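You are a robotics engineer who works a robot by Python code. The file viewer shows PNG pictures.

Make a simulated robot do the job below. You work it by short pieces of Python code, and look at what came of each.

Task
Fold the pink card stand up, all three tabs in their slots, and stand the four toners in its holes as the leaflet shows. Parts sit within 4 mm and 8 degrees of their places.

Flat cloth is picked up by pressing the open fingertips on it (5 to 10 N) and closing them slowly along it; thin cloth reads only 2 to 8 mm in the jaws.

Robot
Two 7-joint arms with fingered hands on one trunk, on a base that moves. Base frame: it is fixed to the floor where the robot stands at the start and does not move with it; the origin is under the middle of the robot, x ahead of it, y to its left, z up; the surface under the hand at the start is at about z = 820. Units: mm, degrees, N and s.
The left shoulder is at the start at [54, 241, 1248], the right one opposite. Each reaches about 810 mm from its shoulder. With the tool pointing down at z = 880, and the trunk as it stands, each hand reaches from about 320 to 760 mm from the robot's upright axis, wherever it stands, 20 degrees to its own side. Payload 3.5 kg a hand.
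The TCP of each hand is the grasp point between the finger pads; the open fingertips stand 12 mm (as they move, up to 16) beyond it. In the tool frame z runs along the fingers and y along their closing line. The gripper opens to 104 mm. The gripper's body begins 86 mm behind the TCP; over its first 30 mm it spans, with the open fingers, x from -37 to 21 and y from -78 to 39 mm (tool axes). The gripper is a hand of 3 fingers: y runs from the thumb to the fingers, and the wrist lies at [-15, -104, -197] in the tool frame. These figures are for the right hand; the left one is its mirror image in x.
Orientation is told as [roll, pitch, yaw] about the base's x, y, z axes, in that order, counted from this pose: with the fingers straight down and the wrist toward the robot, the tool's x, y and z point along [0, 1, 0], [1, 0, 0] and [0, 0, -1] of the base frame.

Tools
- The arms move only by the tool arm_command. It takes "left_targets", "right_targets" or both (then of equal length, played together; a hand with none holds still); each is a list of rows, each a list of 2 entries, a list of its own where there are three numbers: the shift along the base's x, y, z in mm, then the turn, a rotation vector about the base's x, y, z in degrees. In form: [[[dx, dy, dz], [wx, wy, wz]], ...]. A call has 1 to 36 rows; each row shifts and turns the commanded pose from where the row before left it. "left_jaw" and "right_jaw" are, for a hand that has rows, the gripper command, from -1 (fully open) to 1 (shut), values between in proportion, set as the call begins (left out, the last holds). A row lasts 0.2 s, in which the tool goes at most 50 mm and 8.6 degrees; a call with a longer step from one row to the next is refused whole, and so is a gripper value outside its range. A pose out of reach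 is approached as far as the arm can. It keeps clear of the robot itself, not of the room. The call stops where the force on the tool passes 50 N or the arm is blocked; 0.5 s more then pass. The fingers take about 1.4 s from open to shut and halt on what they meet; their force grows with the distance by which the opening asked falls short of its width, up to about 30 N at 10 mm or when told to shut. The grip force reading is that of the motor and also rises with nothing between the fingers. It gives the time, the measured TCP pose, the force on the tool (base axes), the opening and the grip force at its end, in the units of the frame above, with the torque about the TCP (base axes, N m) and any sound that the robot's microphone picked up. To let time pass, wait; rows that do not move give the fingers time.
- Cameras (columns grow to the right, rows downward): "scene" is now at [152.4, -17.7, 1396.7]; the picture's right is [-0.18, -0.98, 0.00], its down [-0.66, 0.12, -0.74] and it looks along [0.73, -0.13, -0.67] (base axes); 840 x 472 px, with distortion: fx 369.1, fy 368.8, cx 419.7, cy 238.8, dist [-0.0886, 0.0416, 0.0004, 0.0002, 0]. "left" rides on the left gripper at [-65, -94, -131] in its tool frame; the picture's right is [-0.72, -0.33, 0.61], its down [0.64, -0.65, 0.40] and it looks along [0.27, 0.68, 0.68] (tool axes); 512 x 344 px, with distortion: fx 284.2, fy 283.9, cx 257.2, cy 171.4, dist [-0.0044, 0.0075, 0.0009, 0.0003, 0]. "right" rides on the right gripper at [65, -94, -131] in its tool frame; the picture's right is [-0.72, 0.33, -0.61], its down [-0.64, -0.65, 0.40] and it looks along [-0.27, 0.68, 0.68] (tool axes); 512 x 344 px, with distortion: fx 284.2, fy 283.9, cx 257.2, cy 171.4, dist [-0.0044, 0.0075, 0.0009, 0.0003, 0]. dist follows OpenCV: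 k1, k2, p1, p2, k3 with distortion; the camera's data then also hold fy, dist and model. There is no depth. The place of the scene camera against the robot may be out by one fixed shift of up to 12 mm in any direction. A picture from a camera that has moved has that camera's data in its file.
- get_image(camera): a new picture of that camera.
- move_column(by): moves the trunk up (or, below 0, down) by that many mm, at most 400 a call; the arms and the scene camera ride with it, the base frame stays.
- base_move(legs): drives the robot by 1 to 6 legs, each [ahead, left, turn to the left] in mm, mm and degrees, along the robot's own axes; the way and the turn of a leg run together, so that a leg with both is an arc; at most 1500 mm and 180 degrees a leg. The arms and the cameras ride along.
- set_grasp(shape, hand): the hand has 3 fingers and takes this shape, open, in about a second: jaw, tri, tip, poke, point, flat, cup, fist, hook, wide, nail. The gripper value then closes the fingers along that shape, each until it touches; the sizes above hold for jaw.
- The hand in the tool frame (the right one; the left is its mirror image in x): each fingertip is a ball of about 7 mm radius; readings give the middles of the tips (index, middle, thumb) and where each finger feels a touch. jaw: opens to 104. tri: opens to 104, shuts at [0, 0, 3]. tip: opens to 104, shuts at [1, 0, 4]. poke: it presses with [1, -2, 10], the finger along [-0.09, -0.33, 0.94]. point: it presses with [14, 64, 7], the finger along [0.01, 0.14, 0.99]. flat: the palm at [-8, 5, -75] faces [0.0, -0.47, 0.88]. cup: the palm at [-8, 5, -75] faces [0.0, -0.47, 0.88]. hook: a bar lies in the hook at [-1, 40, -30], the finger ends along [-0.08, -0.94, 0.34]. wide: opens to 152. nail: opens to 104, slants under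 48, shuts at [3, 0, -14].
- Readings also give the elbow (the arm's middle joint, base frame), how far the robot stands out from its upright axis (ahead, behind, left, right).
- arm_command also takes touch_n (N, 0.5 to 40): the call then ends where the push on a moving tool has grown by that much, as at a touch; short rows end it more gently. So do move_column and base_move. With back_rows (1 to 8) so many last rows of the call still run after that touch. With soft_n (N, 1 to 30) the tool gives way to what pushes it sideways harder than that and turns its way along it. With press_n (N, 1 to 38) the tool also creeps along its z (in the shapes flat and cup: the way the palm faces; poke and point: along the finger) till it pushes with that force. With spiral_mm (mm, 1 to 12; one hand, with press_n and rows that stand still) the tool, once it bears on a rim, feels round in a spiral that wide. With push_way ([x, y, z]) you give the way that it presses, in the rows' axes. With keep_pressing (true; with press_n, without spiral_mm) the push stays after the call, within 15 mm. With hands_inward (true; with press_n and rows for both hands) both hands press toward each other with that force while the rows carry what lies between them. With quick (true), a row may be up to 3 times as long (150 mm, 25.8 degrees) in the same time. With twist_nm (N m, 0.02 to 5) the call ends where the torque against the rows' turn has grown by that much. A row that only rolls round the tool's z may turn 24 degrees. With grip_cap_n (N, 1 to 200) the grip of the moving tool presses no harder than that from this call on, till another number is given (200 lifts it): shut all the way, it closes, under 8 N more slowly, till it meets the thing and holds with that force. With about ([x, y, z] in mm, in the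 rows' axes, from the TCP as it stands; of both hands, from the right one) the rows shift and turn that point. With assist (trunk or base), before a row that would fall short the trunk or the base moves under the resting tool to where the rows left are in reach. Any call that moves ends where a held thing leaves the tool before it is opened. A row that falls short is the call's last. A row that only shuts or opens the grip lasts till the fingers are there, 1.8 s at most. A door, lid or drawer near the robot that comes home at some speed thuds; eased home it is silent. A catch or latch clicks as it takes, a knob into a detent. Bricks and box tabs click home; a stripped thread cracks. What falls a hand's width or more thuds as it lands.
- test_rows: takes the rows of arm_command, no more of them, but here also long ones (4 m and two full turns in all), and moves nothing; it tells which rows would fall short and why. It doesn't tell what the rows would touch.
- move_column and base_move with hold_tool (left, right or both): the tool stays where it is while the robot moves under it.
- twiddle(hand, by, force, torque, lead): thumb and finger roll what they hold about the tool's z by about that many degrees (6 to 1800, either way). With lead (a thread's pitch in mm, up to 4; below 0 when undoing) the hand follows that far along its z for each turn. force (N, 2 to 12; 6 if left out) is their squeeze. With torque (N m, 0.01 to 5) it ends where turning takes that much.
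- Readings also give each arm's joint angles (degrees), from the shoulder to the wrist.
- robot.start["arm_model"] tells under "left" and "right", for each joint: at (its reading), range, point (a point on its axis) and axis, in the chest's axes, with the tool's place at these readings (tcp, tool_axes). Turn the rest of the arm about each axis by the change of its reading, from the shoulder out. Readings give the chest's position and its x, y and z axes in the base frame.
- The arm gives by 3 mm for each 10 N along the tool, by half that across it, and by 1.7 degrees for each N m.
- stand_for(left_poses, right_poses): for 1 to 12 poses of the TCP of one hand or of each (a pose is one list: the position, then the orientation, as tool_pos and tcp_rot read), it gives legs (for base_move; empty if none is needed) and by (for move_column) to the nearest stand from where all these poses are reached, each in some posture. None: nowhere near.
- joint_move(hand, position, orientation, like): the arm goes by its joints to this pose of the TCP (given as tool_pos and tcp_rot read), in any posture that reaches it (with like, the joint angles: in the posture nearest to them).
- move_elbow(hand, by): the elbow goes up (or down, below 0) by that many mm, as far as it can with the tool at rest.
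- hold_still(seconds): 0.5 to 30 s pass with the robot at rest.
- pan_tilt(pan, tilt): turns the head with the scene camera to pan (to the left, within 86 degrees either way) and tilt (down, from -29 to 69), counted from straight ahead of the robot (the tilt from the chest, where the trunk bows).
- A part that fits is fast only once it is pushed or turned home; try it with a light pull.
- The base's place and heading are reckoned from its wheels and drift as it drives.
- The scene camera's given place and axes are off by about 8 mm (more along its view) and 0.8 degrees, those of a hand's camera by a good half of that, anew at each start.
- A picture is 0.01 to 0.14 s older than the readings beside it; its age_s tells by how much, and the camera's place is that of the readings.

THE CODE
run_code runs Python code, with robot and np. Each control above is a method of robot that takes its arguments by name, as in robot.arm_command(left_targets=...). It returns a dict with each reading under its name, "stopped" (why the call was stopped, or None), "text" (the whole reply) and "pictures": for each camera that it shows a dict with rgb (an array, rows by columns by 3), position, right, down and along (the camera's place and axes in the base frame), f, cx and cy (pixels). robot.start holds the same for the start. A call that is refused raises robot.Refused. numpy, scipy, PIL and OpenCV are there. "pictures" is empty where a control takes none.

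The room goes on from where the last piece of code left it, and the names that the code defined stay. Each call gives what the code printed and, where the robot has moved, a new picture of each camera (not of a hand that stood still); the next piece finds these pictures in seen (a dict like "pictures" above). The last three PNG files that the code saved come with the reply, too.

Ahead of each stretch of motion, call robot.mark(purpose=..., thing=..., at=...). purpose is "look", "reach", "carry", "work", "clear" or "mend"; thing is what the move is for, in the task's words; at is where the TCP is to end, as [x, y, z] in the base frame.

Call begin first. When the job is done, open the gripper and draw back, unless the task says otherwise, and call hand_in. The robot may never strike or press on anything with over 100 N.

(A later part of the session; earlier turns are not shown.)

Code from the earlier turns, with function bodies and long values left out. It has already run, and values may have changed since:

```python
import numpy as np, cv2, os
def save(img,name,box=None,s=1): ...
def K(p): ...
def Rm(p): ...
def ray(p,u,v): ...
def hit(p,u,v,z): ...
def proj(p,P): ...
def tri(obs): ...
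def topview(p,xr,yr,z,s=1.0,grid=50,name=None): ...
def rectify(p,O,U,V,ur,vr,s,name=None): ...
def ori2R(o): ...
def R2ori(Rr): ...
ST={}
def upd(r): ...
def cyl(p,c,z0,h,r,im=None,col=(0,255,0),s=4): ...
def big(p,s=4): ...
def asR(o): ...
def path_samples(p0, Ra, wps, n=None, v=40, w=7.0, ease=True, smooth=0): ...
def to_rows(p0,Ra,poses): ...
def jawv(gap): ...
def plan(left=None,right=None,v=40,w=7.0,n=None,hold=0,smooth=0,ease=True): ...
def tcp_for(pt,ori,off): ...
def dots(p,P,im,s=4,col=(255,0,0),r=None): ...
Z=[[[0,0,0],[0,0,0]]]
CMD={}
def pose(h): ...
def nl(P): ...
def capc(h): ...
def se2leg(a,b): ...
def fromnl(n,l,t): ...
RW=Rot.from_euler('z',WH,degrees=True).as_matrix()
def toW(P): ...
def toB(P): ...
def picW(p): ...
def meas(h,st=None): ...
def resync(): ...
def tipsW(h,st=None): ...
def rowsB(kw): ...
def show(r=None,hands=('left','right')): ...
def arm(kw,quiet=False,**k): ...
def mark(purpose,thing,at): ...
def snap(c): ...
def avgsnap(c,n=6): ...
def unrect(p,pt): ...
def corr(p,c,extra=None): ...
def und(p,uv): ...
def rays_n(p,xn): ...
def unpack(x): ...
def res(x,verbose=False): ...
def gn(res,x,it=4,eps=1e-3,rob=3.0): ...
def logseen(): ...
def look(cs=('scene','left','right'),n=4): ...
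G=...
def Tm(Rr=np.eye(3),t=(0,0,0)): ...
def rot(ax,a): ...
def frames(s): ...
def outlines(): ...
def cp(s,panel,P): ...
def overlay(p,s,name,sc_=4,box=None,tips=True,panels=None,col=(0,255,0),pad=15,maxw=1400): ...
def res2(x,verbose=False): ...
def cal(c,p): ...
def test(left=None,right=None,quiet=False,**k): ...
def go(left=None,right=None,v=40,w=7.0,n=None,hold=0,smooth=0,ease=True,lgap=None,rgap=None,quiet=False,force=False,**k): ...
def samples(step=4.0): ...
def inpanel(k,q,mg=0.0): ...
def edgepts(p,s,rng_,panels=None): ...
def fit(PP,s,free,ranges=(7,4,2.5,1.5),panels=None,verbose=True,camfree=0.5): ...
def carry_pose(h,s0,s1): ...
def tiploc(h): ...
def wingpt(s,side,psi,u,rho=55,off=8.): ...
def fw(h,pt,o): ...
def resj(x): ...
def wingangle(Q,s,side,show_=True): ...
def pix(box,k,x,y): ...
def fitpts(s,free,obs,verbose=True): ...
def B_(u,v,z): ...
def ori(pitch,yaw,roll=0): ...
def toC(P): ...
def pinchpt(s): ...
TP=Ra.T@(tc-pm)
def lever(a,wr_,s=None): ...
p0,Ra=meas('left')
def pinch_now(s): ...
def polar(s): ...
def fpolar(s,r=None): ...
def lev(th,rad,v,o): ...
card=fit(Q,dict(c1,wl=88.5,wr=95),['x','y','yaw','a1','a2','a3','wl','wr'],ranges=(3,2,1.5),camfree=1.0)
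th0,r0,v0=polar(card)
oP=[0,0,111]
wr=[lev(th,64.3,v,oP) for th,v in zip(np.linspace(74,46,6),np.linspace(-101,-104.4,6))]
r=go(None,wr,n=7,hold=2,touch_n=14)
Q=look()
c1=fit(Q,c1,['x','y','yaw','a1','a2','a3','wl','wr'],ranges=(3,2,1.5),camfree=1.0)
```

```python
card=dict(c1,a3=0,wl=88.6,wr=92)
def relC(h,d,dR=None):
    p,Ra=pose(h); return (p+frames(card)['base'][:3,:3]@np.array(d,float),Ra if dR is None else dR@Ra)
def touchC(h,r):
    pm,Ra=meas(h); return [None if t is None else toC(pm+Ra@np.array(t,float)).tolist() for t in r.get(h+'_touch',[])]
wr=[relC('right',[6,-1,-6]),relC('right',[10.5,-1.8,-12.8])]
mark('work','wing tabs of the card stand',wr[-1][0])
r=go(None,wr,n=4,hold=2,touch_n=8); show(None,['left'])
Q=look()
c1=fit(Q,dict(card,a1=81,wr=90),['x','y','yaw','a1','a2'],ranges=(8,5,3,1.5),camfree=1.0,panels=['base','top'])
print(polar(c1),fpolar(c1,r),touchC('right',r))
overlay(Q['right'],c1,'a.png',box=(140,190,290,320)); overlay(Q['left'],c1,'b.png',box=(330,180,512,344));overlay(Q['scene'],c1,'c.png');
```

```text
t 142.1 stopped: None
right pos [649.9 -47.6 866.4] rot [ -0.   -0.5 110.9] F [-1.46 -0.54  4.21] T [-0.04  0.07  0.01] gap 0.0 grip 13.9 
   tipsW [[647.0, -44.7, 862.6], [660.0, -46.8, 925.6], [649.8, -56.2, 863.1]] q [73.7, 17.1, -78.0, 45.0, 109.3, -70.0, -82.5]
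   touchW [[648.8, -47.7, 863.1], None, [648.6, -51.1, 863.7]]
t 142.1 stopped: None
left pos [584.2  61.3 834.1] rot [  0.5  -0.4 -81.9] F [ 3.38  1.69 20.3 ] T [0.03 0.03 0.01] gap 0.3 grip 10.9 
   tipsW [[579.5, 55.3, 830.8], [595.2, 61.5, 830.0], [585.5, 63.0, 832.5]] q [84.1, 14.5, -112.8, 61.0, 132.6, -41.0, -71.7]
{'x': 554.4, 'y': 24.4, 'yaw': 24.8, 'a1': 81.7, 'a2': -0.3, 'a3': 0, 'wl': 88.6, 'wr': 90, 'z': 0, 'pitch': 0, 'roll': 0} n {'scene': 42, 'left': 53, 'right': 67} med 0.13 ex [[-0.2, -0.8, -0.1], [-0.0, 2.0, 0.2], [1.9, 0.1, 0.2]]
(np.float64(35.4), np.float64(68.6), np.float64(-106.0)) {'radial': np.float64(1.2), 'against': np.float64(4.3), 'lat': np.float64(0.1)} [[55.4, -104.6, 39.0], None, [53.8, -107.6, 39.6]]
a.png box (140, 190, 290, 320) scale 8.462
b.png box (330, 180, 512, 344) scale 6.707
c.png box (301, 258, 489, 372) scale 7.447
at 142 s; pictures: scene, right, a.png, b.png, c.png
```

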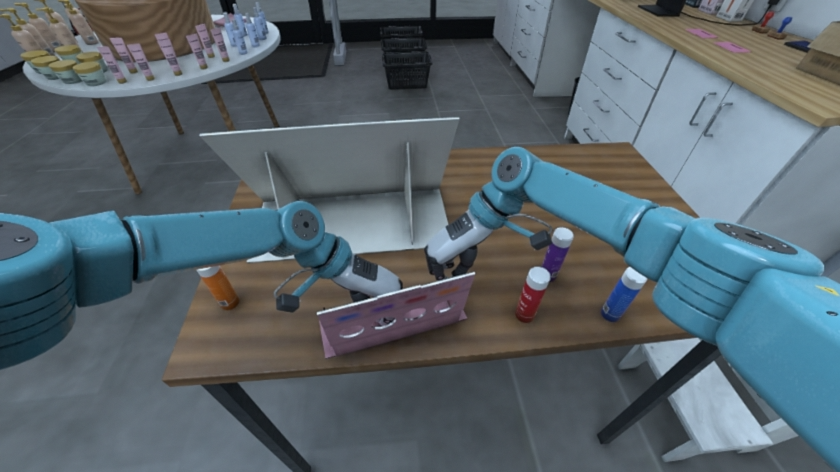

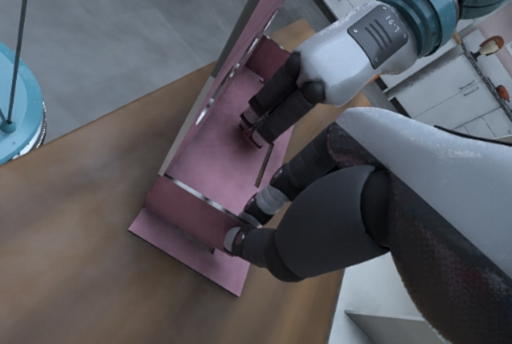

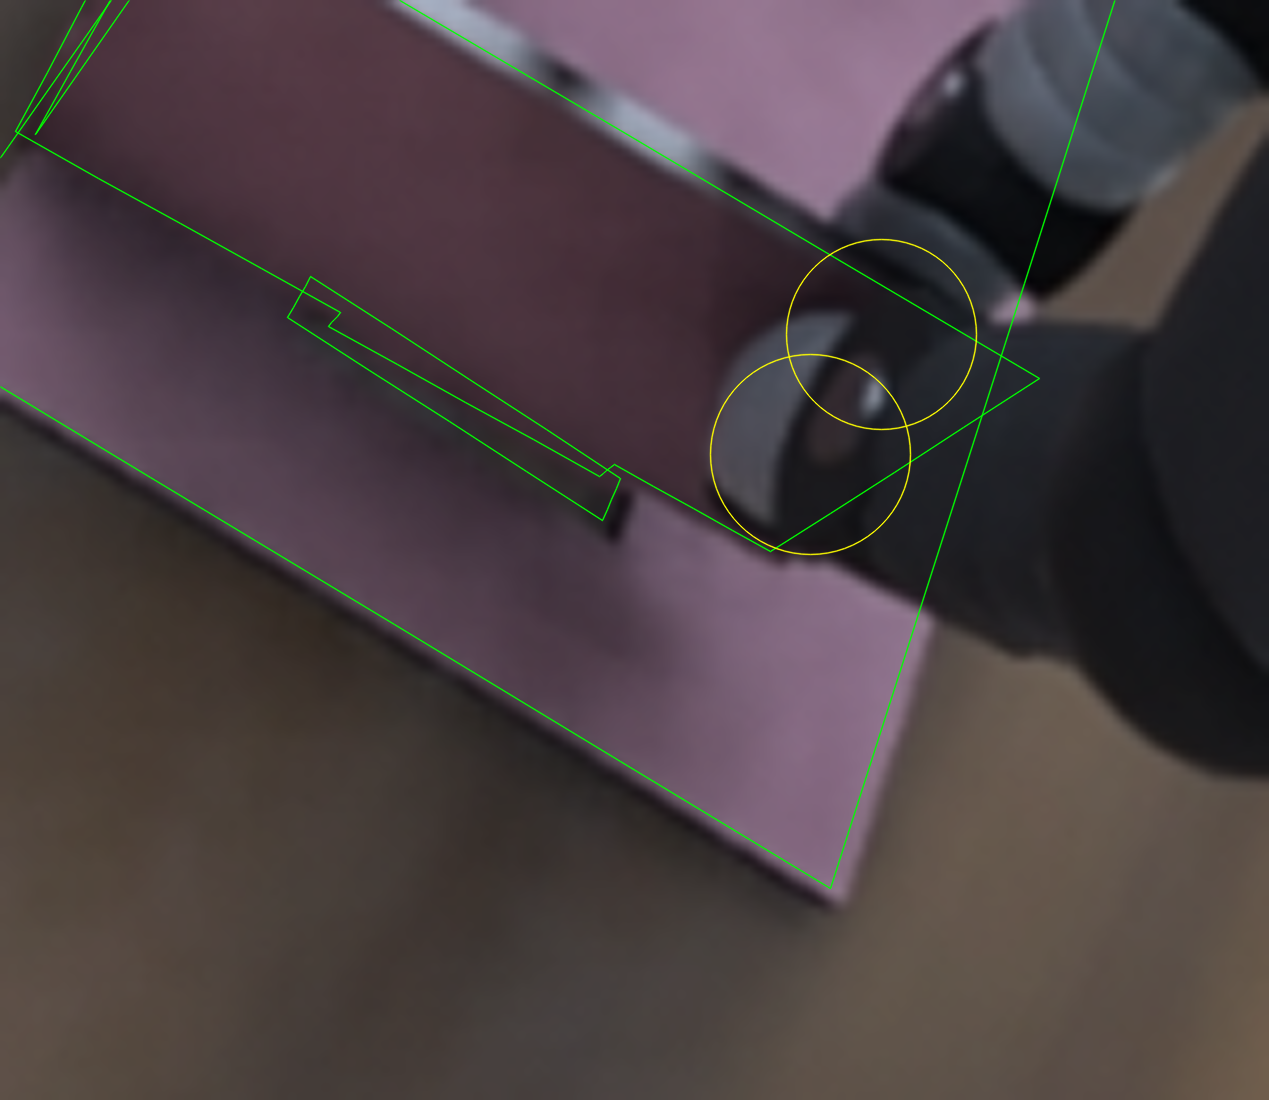

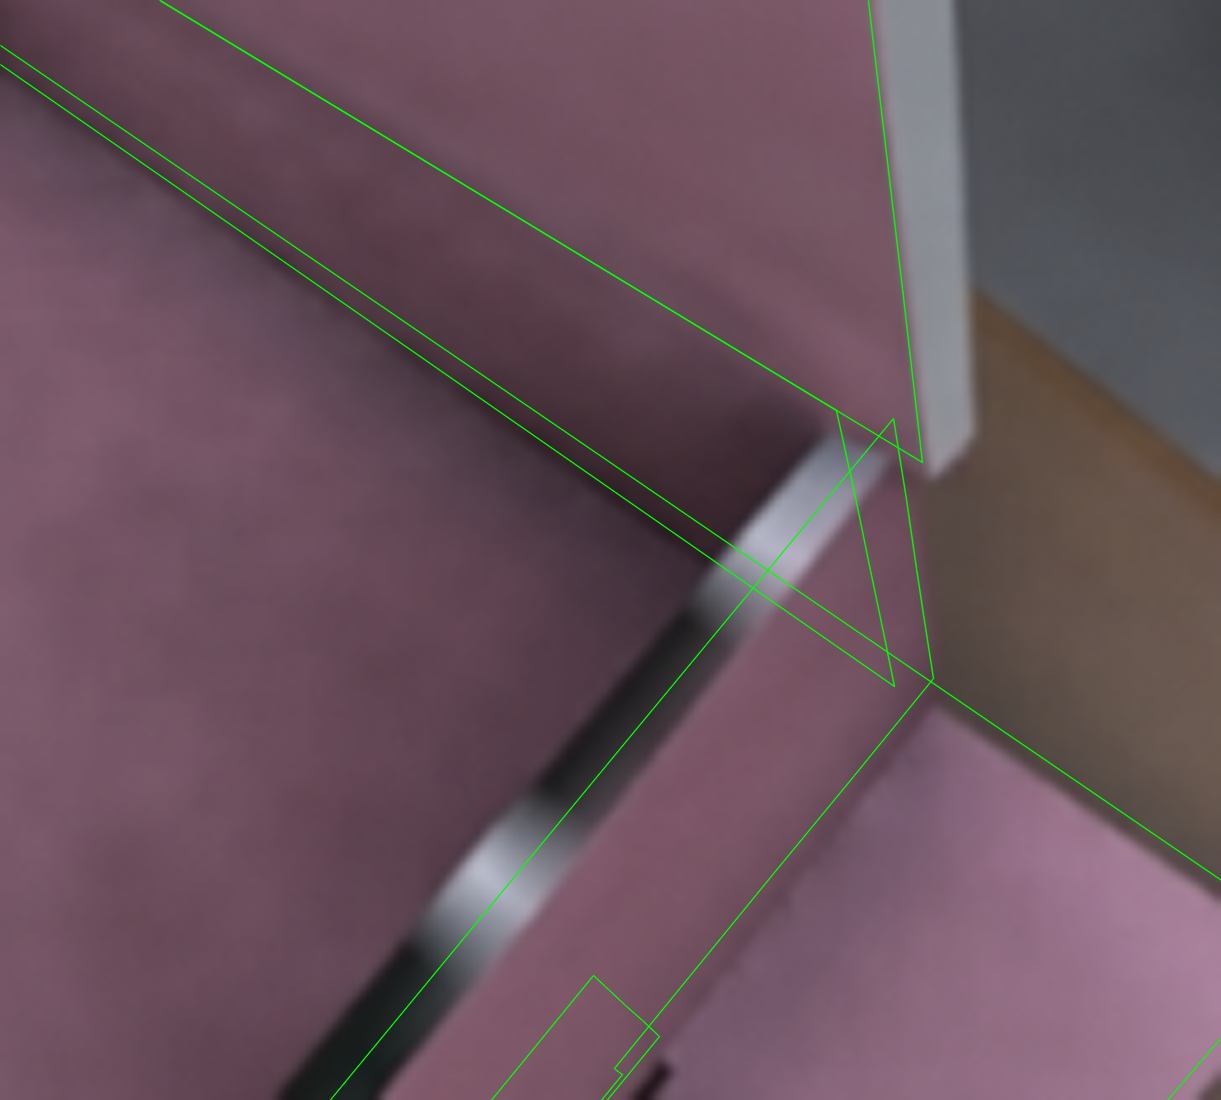

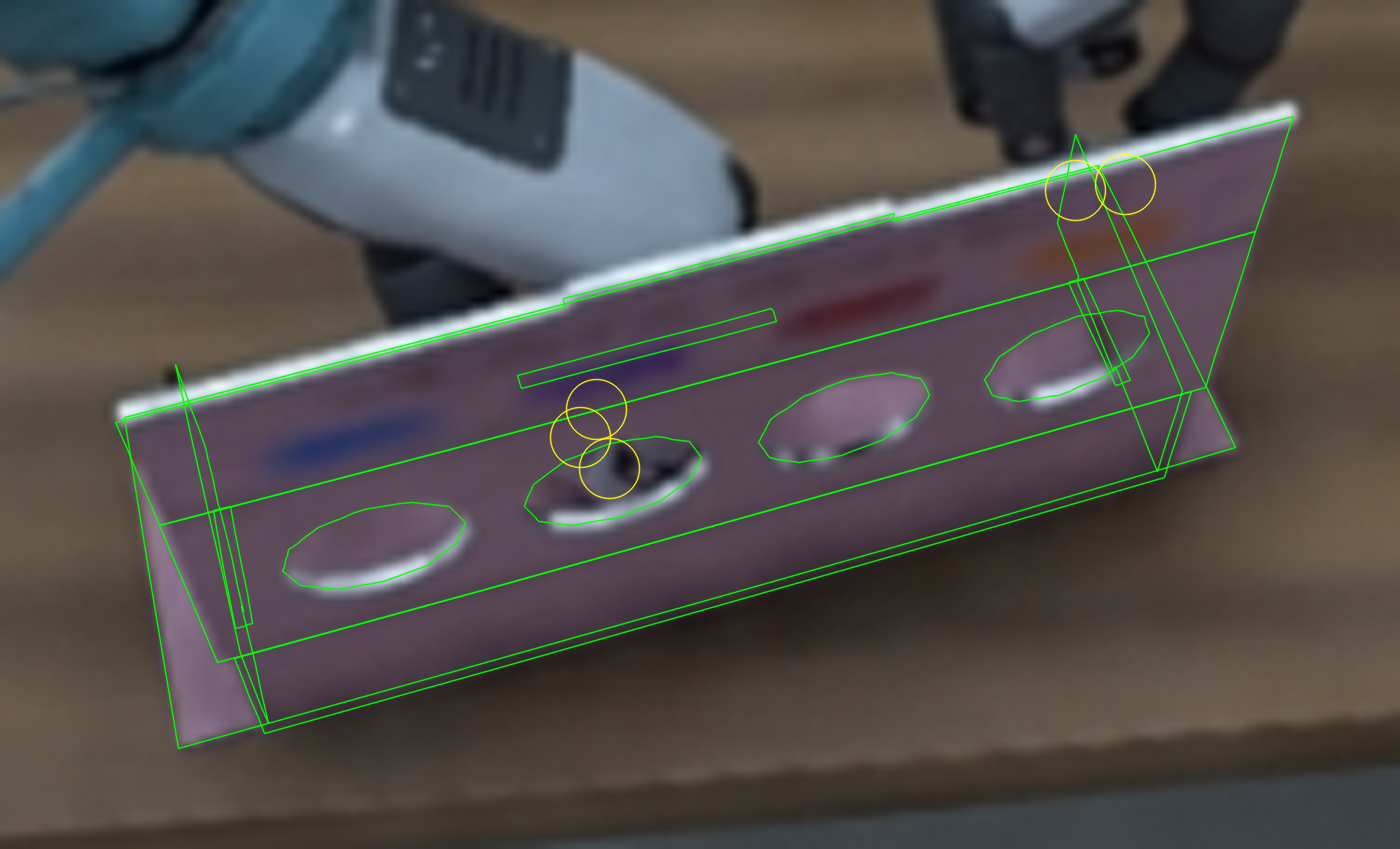

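```python
card=dict(c1)
wr=[relC('right',[2.8,0,-4.8]),relC('right',[5,0,-10.5])]
mark('work','wing tabs of the card stand',wr[-1][0])
r=go(None,wr,n=6,ease=False,hold=3,touch_n=9); show(None,['left'])
Q=look()
c1=fit(Q,dict(card,a1=88,wr=90),['x','y','yaw','a1','a2'],ranges=(8,5,3,1.5),camfree=1.0,panels=['base','top','front'])
print(polar(c1),fpolar(c1,r),touchC('right',r))
def enh(p,g=0.6):
    q=dict(p); q['rgb']=(255*(p['rgb']/255.)**g).astype(np.uint8); return q
overlay(enh(Q['right']),c1,'a.png',box=(130,170,290,320),col=None); overlay(enh(Q['left']),c1,'b.png',box=(330,180,512,344),col=None);overlay(Q['scene'],c1,'c.png');
```

```text
t 144.4 stopped: stopped in row 9 (right hand): the force on the tool changed by as much as was asked; the commanded pose now lies on the row's line, as far along as the tool got
right pos [655.9 -46.2 859.8] rot [  0.   -0.7 111.1] F [-3.76 -3.05 10.6 ] T [-0.03  0.06 -0.01] gap 0.0 grip 14.1 
   tipsW [[651.9, -42.6, 855.7], [666.1, -45.6, 919.0], [656.0, -53.8, 856.7]] q [73.6, 14.4, -77.1, 39.3, 109.4, -71.0, -85.6]
   touchW [[653.5, -46.3, 856.7], None, [654.1, -48.7, 856.5]]
  | heard: click, click
  | stopped in row 9 (right hand): the force on the tool changed by as much as was asked; the commanded pose now lies on the row's line, as far along as the tool got
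t 144.4 stopped: stopped in row 9 (right hand): the force on the tool changed by as much as was asked; the commanded pose now lies on the row's line, as far along as the tool got
left pos [584.5  61.4 834.1] rot [  0.5  -0.4 -81.9] F [ 3.97  2.08 21.  ] T [0.04 0.04 0.02] gap 0.3 grip 10.3 
   tipsW [[579.7, 55.4, 830.8], [595.4, 61.5, 830.0], [585.7, 63.1, 832.5]] q [84.1, 14.6, -112.7, 61.1, 132.6, -40.9, -71.7]
{'x': 556.7, 'y': 24.6, 'yaw': 24.9, 'a1': 85.9, 'a2': 2.2, 'a3': 0, 'wl': 88.6, 'wr': 90, 'z': 0, 'pitch': 0, 'roll': 0} n {'scene': 78, 'left': 27, 'right': 85} med 0.1 ex [[-0.4, -0.1, 0.0], [0.1, 0.0, -1.4], [0.2, 0.0, -0.3]]
(np.float64(29.0), np.float64(68.4), np.float64(-106.5)) {'radial': np.float64(1.0), 'against': np.float64(11.5), 'lat': np.float64(-1.2)} [[60.2, -105.8, 32.6], None, [59.7, -108.2, 32.4]]
a.png box (130, 170, 290, 320) scale 7.333
b.png box (330, 180, 512, 344) scale 6.707
c.png box (299, 247, 484, 371) scale 7.568
at 144 s; pictures: scene, right, a.png, b.png, c.png
```

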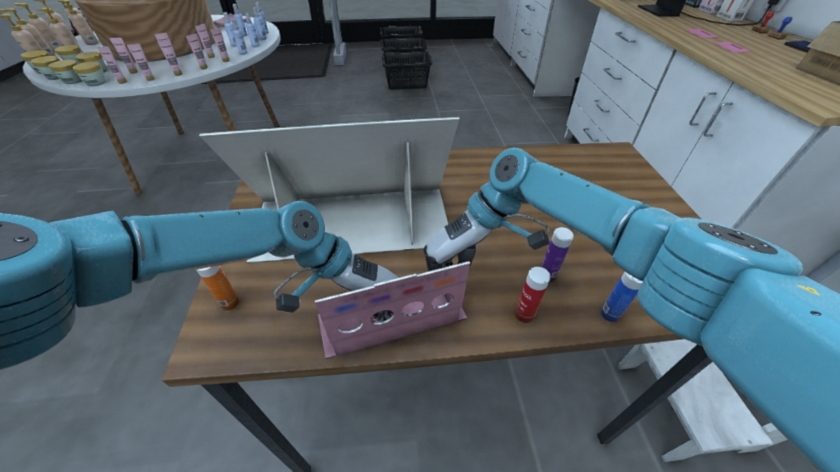

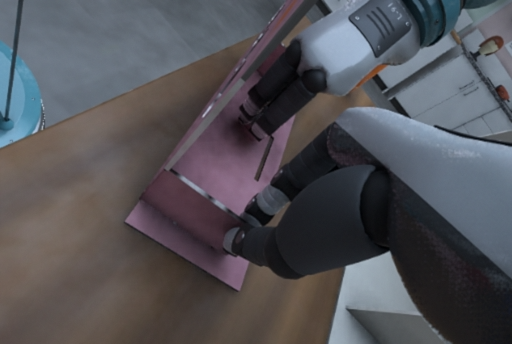

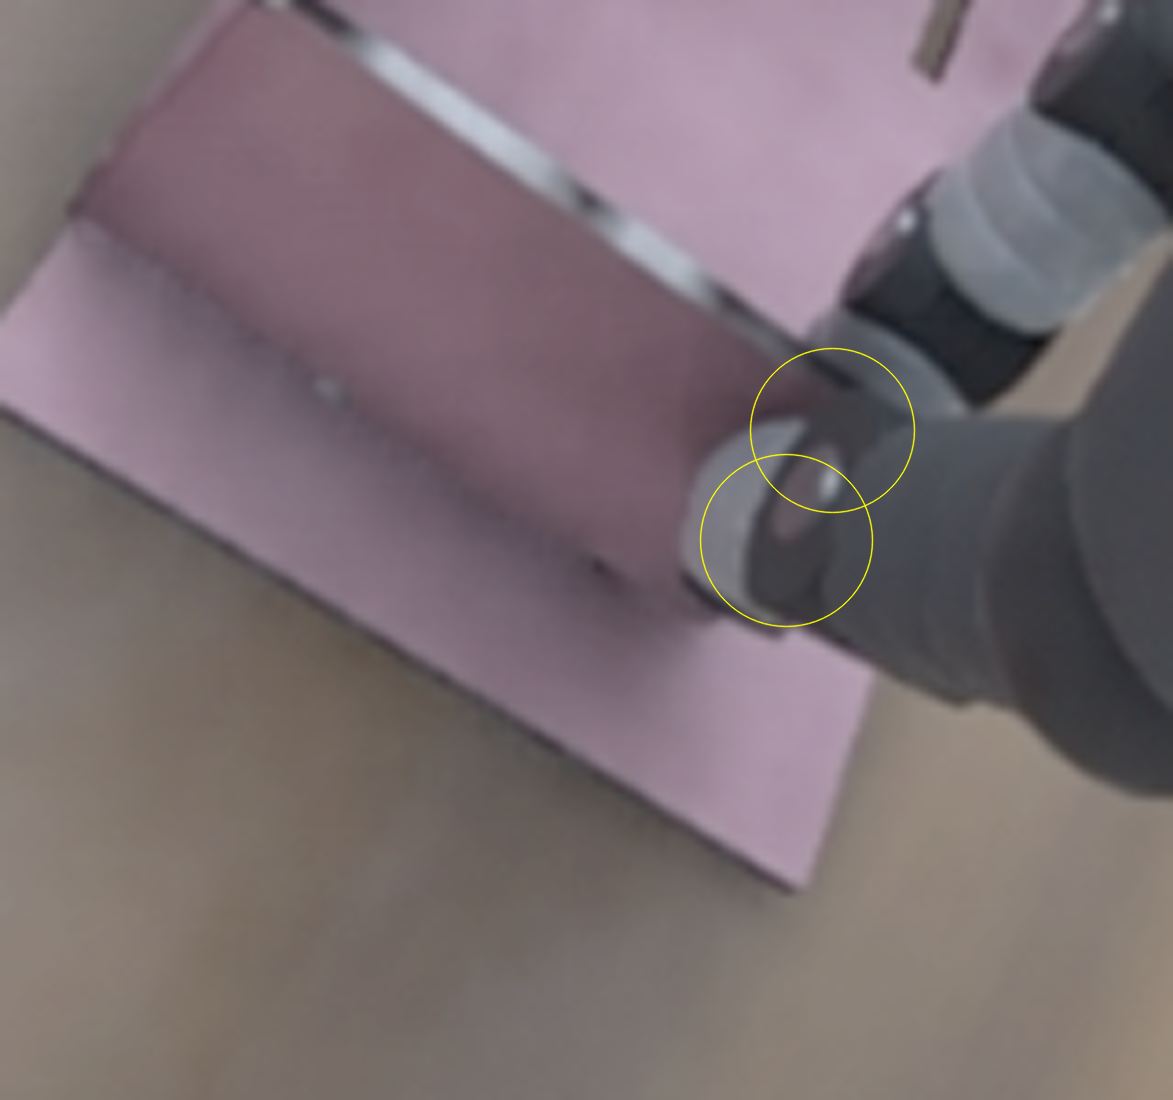

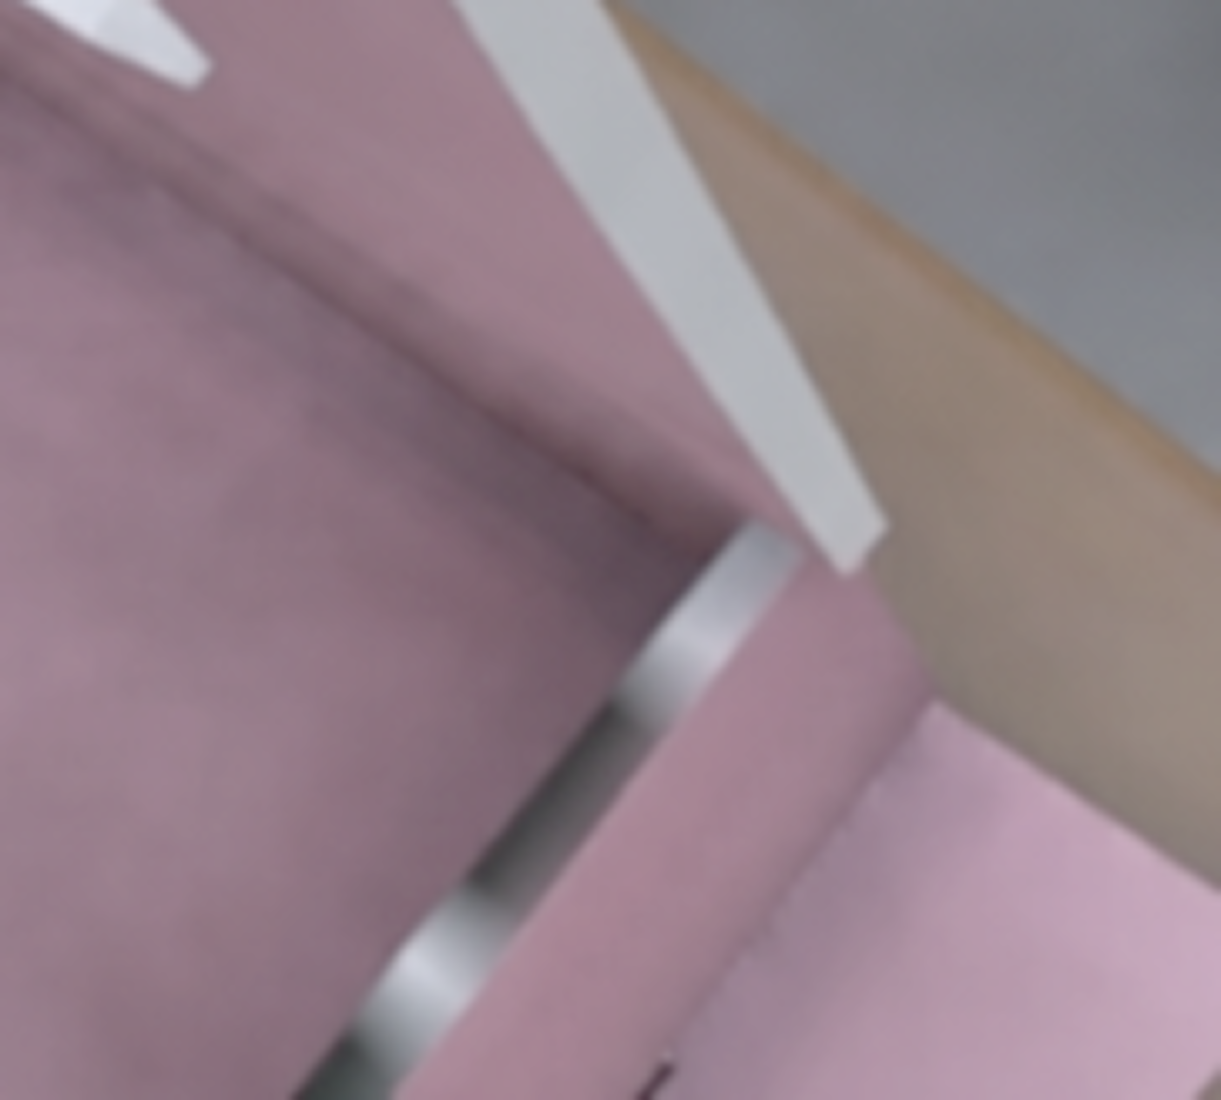

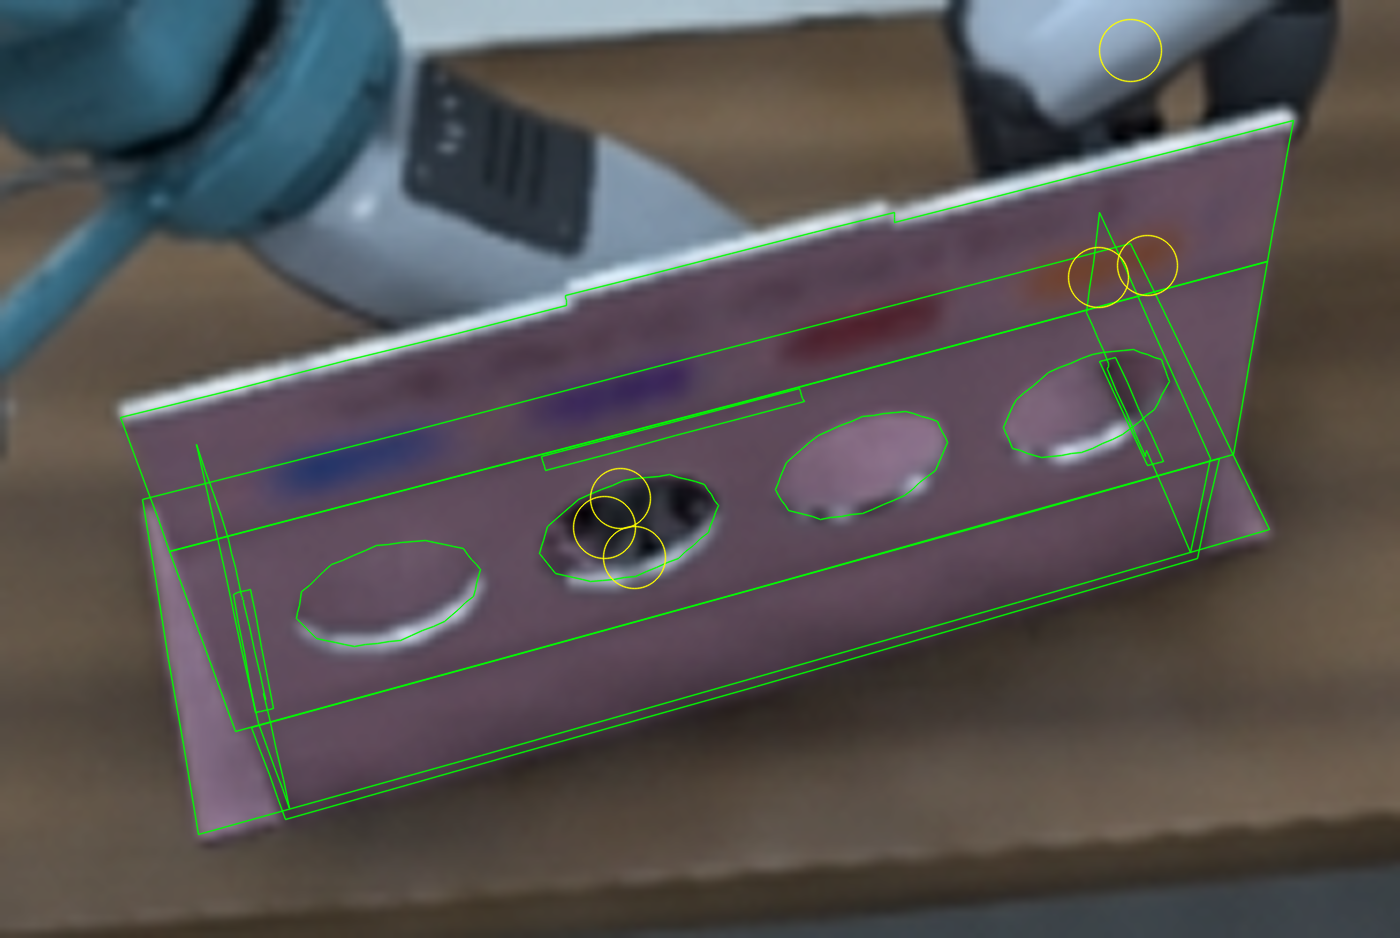

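```python
card=dict(c1,x=554.6,y=24.4,yaw=24.85,a1=89,a2=0,a3=0,wl=90,wr=90)
mark('clear','right wing of the card stand',meas('right')[0]+[0,0,70])
r=arm(dict(right_targets=[[[0,0,1.5],[0,0,0]]]+Z*2,right_jaw=jawv(30)),quiet=True); print([l for l in r['text'].split('\n') if 'heard' in l])
CMD['right']=meas('right')
r=go(None,[relC('right',[2,-3,45]),relC('right',[0,-22,85])],v=30); show(None,['left'])
Q=look()
c1=fit(Q,card,['x','y','yaw','a1','a2'],ranges=(6,4,2.5,1.5),camfree=1.0,panels=['base','top','front'])
overlay(enh(Q['right']),c1,'a.png'); overlay(enh(Q['left']),c1,'b.png',box=(330,180,512,344),col=None);overlay(Q['scene'],c1,'c.png');
```

```text
[]
t 146.9 stopped: None
right pos [665.  -66.9 944.5] rot [ -0.1  -0.6 110.9] F [ 0.67  0.28 -0.2 ] T [0.   0.01 0.05] gap 30.9 grip 0.1 
   tipsW [[657.1, -46.8, 940.9], [674.4, -68.8, 991.8], [673.5, -88.2, 941.9]] q [79.9, 21.7, -74.2, 50.9, 108.8, -77.3, -76.8]
t 146.9 stopped: None
left pos [584.4  61.4 834.1] rot [  0.5  -0.4 -81.9] F [ 2.89  1.78 22.7 ] T [0.04 0.02 0.02] gap 0.3 grip 10.4 
   tipsW [[579.6, 55.4, 830.8], [595.3, 61.5, 830.0], [585.6, 63.1, 832.5]] q [84.1, 14.6, -112.7, 61.1, 132.6, -40.9, -71.7]
{'x': 556.6, 'y': 24.2, 'yaw': 24.9, 'a1': 86.4, 'a2': 1.3, 'a3': 0, 'wl': 90, 'wr': 90, 'z': 0, 'pitch': 0, 'roll': 0} n {'scene': 79, 'left': 26, 'right': 108} med 0.08 ex [[-0.6, 0.1, -0.1], [0.2, 0.1, -1.3], [0.2, -0.1, -0.4]]
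a.png box (93, 0, 302, 293) scale 3.754
b.png box (330, 180, 512, 344) scale 6.707
c.png box (299, 247, 484, 371) scale 7.568
at 147 s; pictures: scene, right, a.png, b.png, c.png
```

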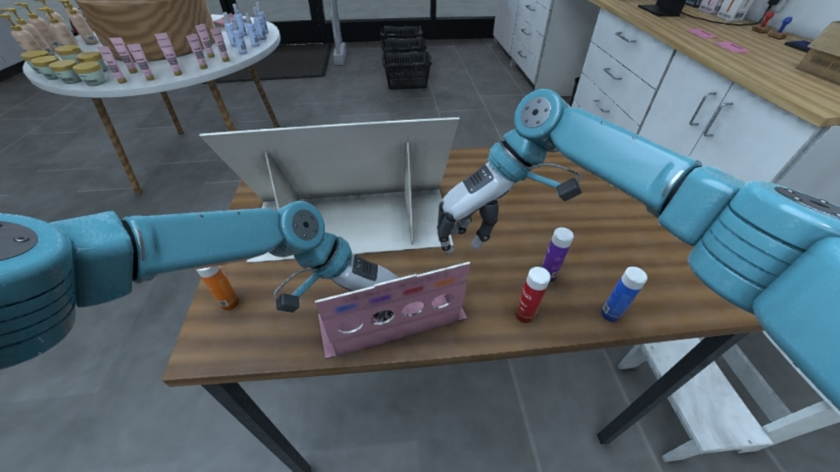

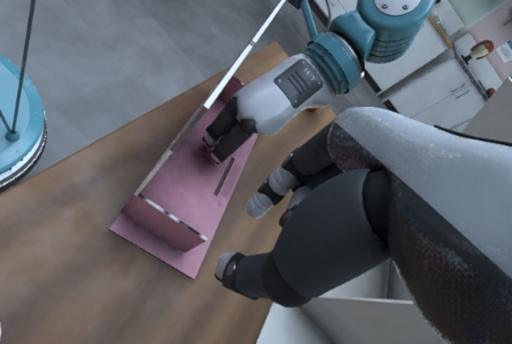

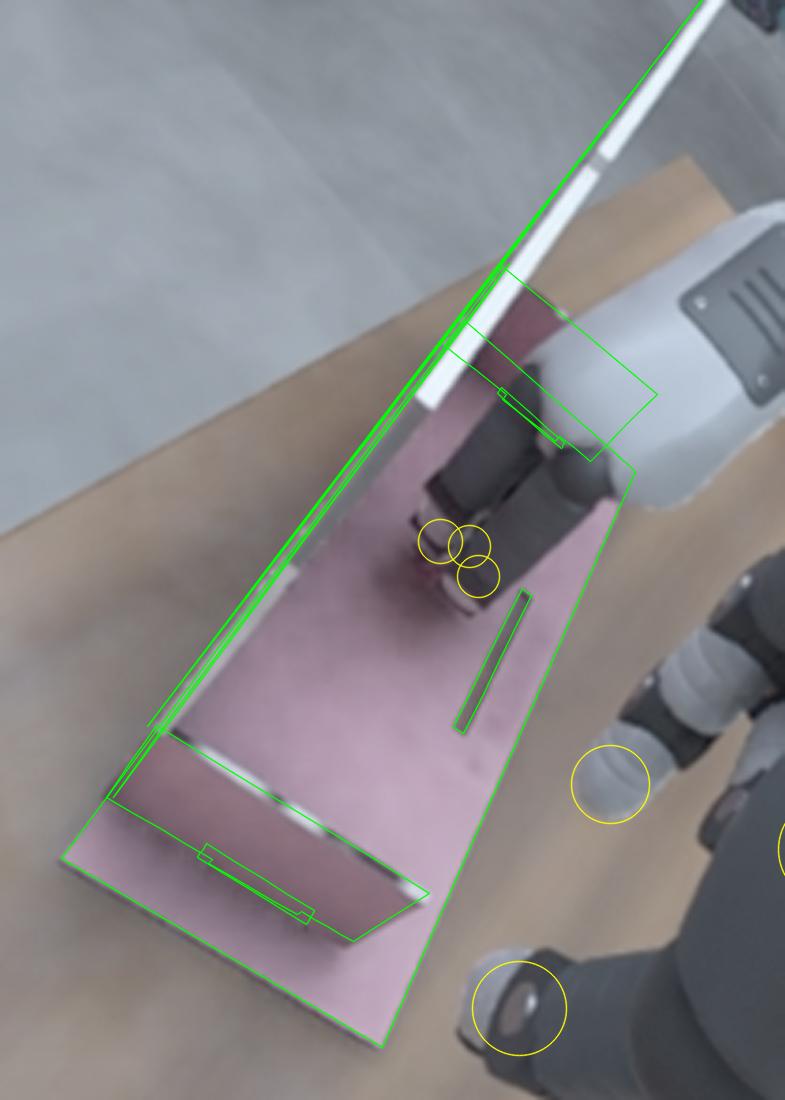

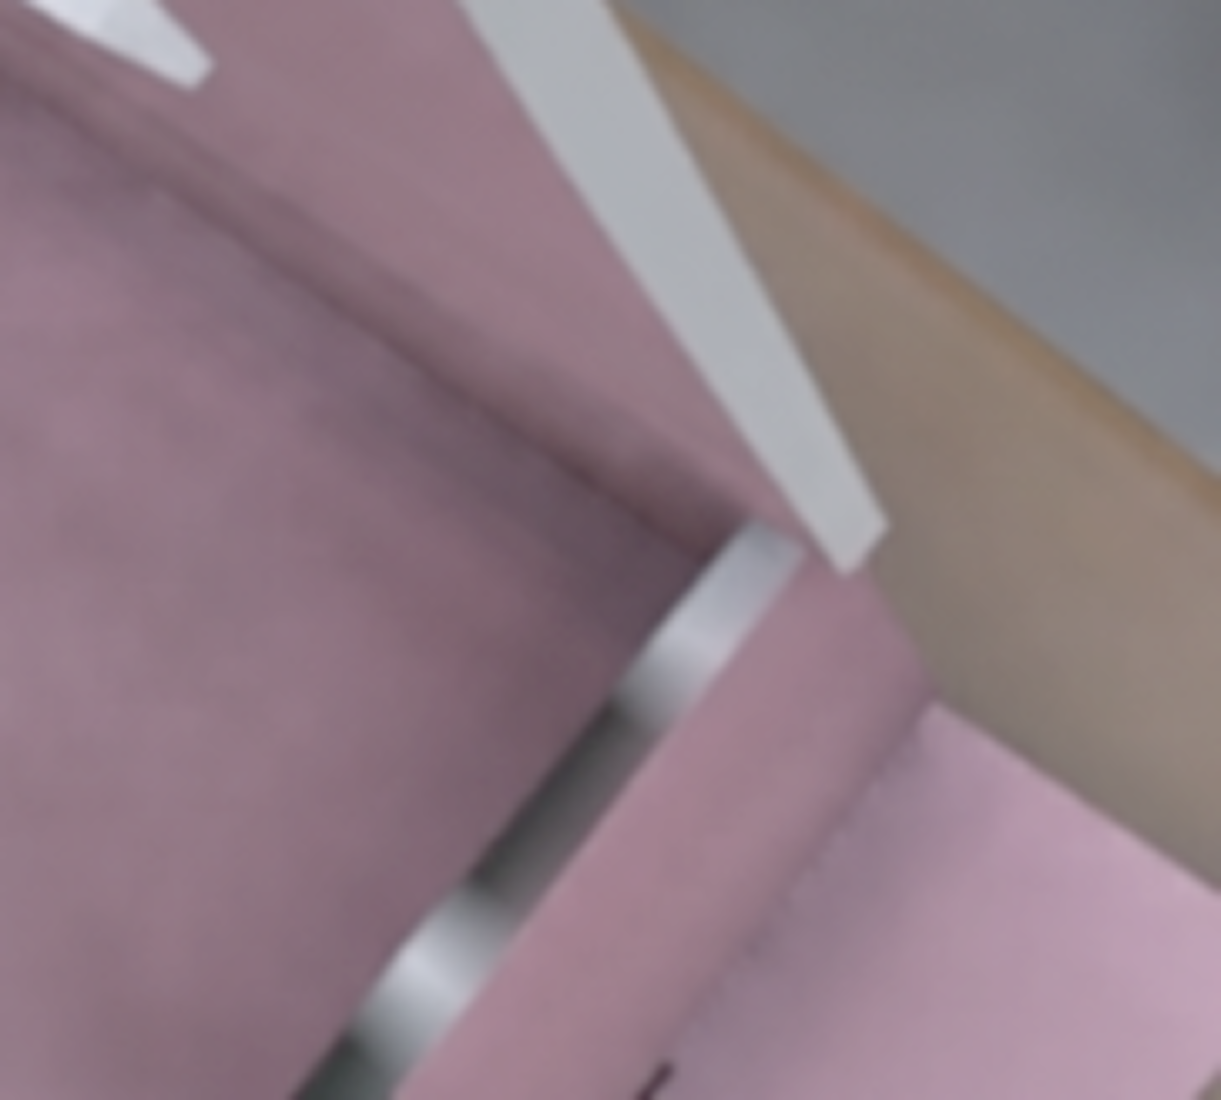

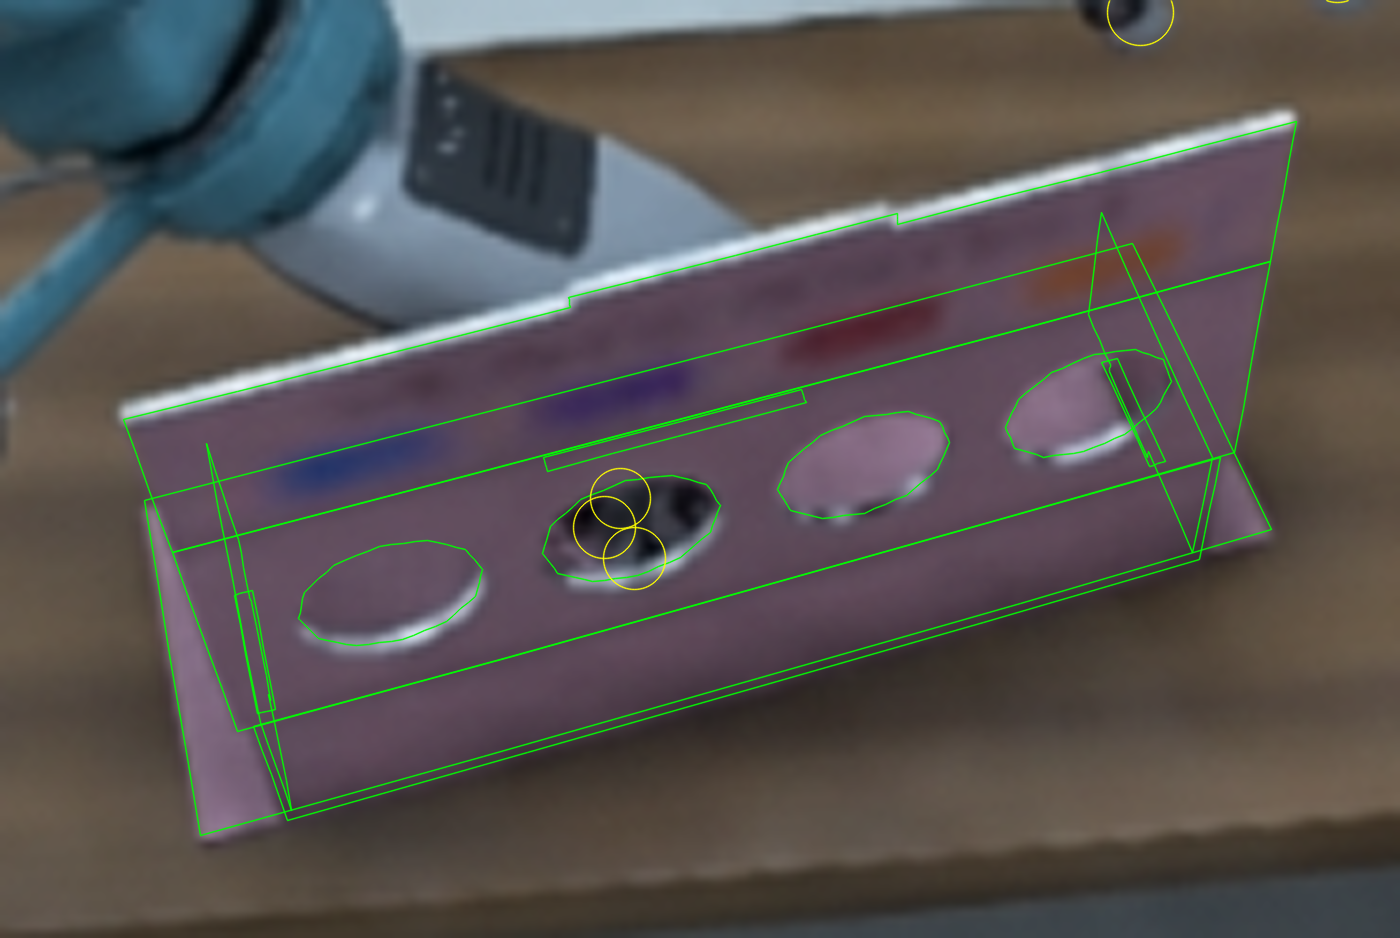

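```python
card=dict(c1,x=555.4,y=24.3,yaw=24.85,a1=89.5,a2=0,a3=0,wl=90,wr=90)
CMD['left']=(meas('left')[0]-[0,0,4],meas('left')[1])
FT=np.array([-2.5,59,3.8])  # between index and middle tips, right jaw open
def fr(u,v,z,pitch,yaw): o=ori(pitch,yaw); return (tcp_for(B_(u,v,z),o,FT),o)
wl1=[(B_(52,32,58),ori(0,-104)),(B_(60,110,80),ori(0,-92)),(B_(58,155,80),ori(0,-72,-4))]
wl2=[(B_(42,160,66),ori(0,-35,-12)),(B_(30,128,40),ori(0,0,-18)),(B_(29,117.5,19),ori(0,0,-18))]
wr1=[(B_(50,-140,180),ori(-3,80)),(B_(-30,-120,195),ori(-14,58)),(B_(-95,-70,165),ori(-25,38))]
wr2=[fr(-45,15,155,-36,20),fr(-24,25,148,-40,15)]
print(test(wl1+wl2,wr1+wr2))
mark('reach','left lip and lid of the card stand',wl2[-1][0])
if test(wl1+wl2,wr1+wr2,quiet=True):
    r=go(wl1,wr1,v=38,smooth=1)
    upd(robot.set_grasp(shape='tip',hand='left')); upd(robot.set_grasp(shape='jaw',hand='right'))
```

```text
every row is in reach
True
t 149.5 stopped: None
left pos [538.9 188.1 897. ] rot [ -4.6   0.2 -47.3] F [0.29 0.45 0.1 ] T [-0.01  0.    0.02] gap 0.3 grip 9.6 
   tipsW [[537.8, 179.1, 893.5], [547.5, 194.2, 891.9], [538.9, 190.2, 895.3]] q [103.1, 41.9, -128.0, 95.8, 115.0, -21.6, -24.3]
right pos [498.4 -77.9 987.6] rot [  0.1 -24.9  63. ] F [-0.08  0.63  0.  ] T [-0.02  0.02  0.01] gap 30.7 grip 0.0 
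   tipsW [[507.8, -59.0, 993.2], [494.8, -103.1, 1028.6], [489.7, -95.8, 975.7]] q [53.7, 63.7, -70.0, 136.9, 33.7, -33.4, 35.3]
at 151 s; pictures: scene, right, left
```

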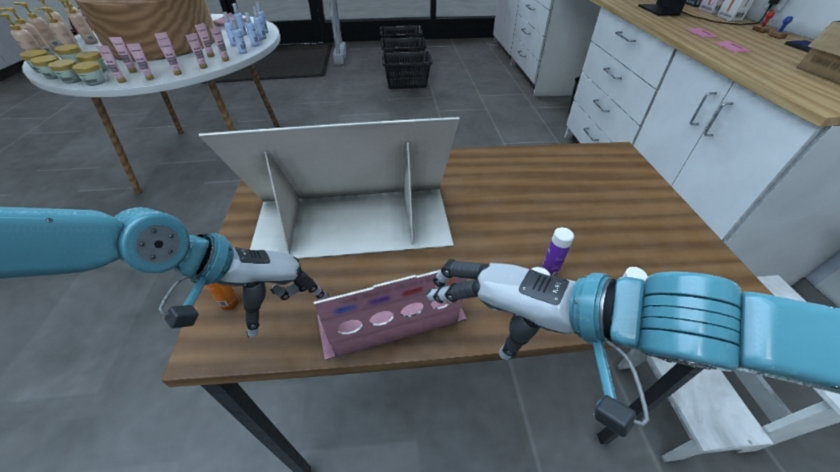

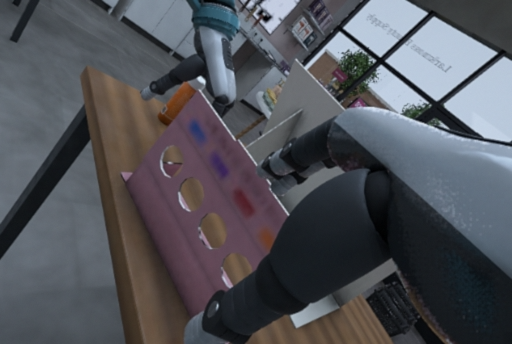

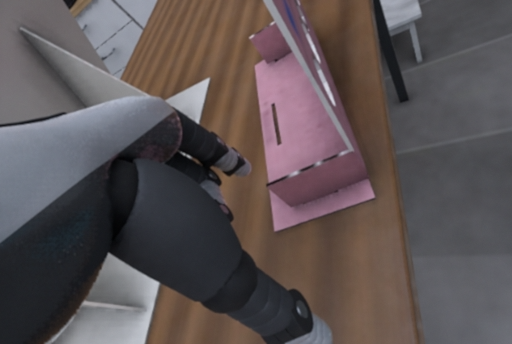

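```python
resync()
Q=look()
card=fit(Q,card,['x','y','yaw','a1','a2','a3','wl','wr'],ranges=(6,4,2.5,1.5),camfree=1.0)
overlay(enh(Q['left']),card,'a.png',box=(240,100,400,250),col=None); overlay(Q['left'],card,'b.png',box=(220,0,400,250)); overlay(Q['right'],card,'c.png');
```

```text
{'x': 553.6, 'y': 25.9, 'yaw': 25.1, 'a1': 88.5, 'a2': -0.5, 'a3': 0.3, 'wl': 89.1, 'wr': 87.1, 'z': 0, 'pitch': 0, 'roll': 0} n {'scene': 39, 'left': 154, 'right': 89} med 0.1 ex [[-0.2, -1.5, 0.0], [0.8, -0.1, -0.3], [-0.1, 0.5, -0.2]]
a.png box (240, 100, 400, 250) scale 7.333
b.png box (220, 0, 400, 250) scale 4.4
c.png box (105, 74, 334, 344) scale 4.074
at 152 s; pictures: a.png, b.png, c.png
```

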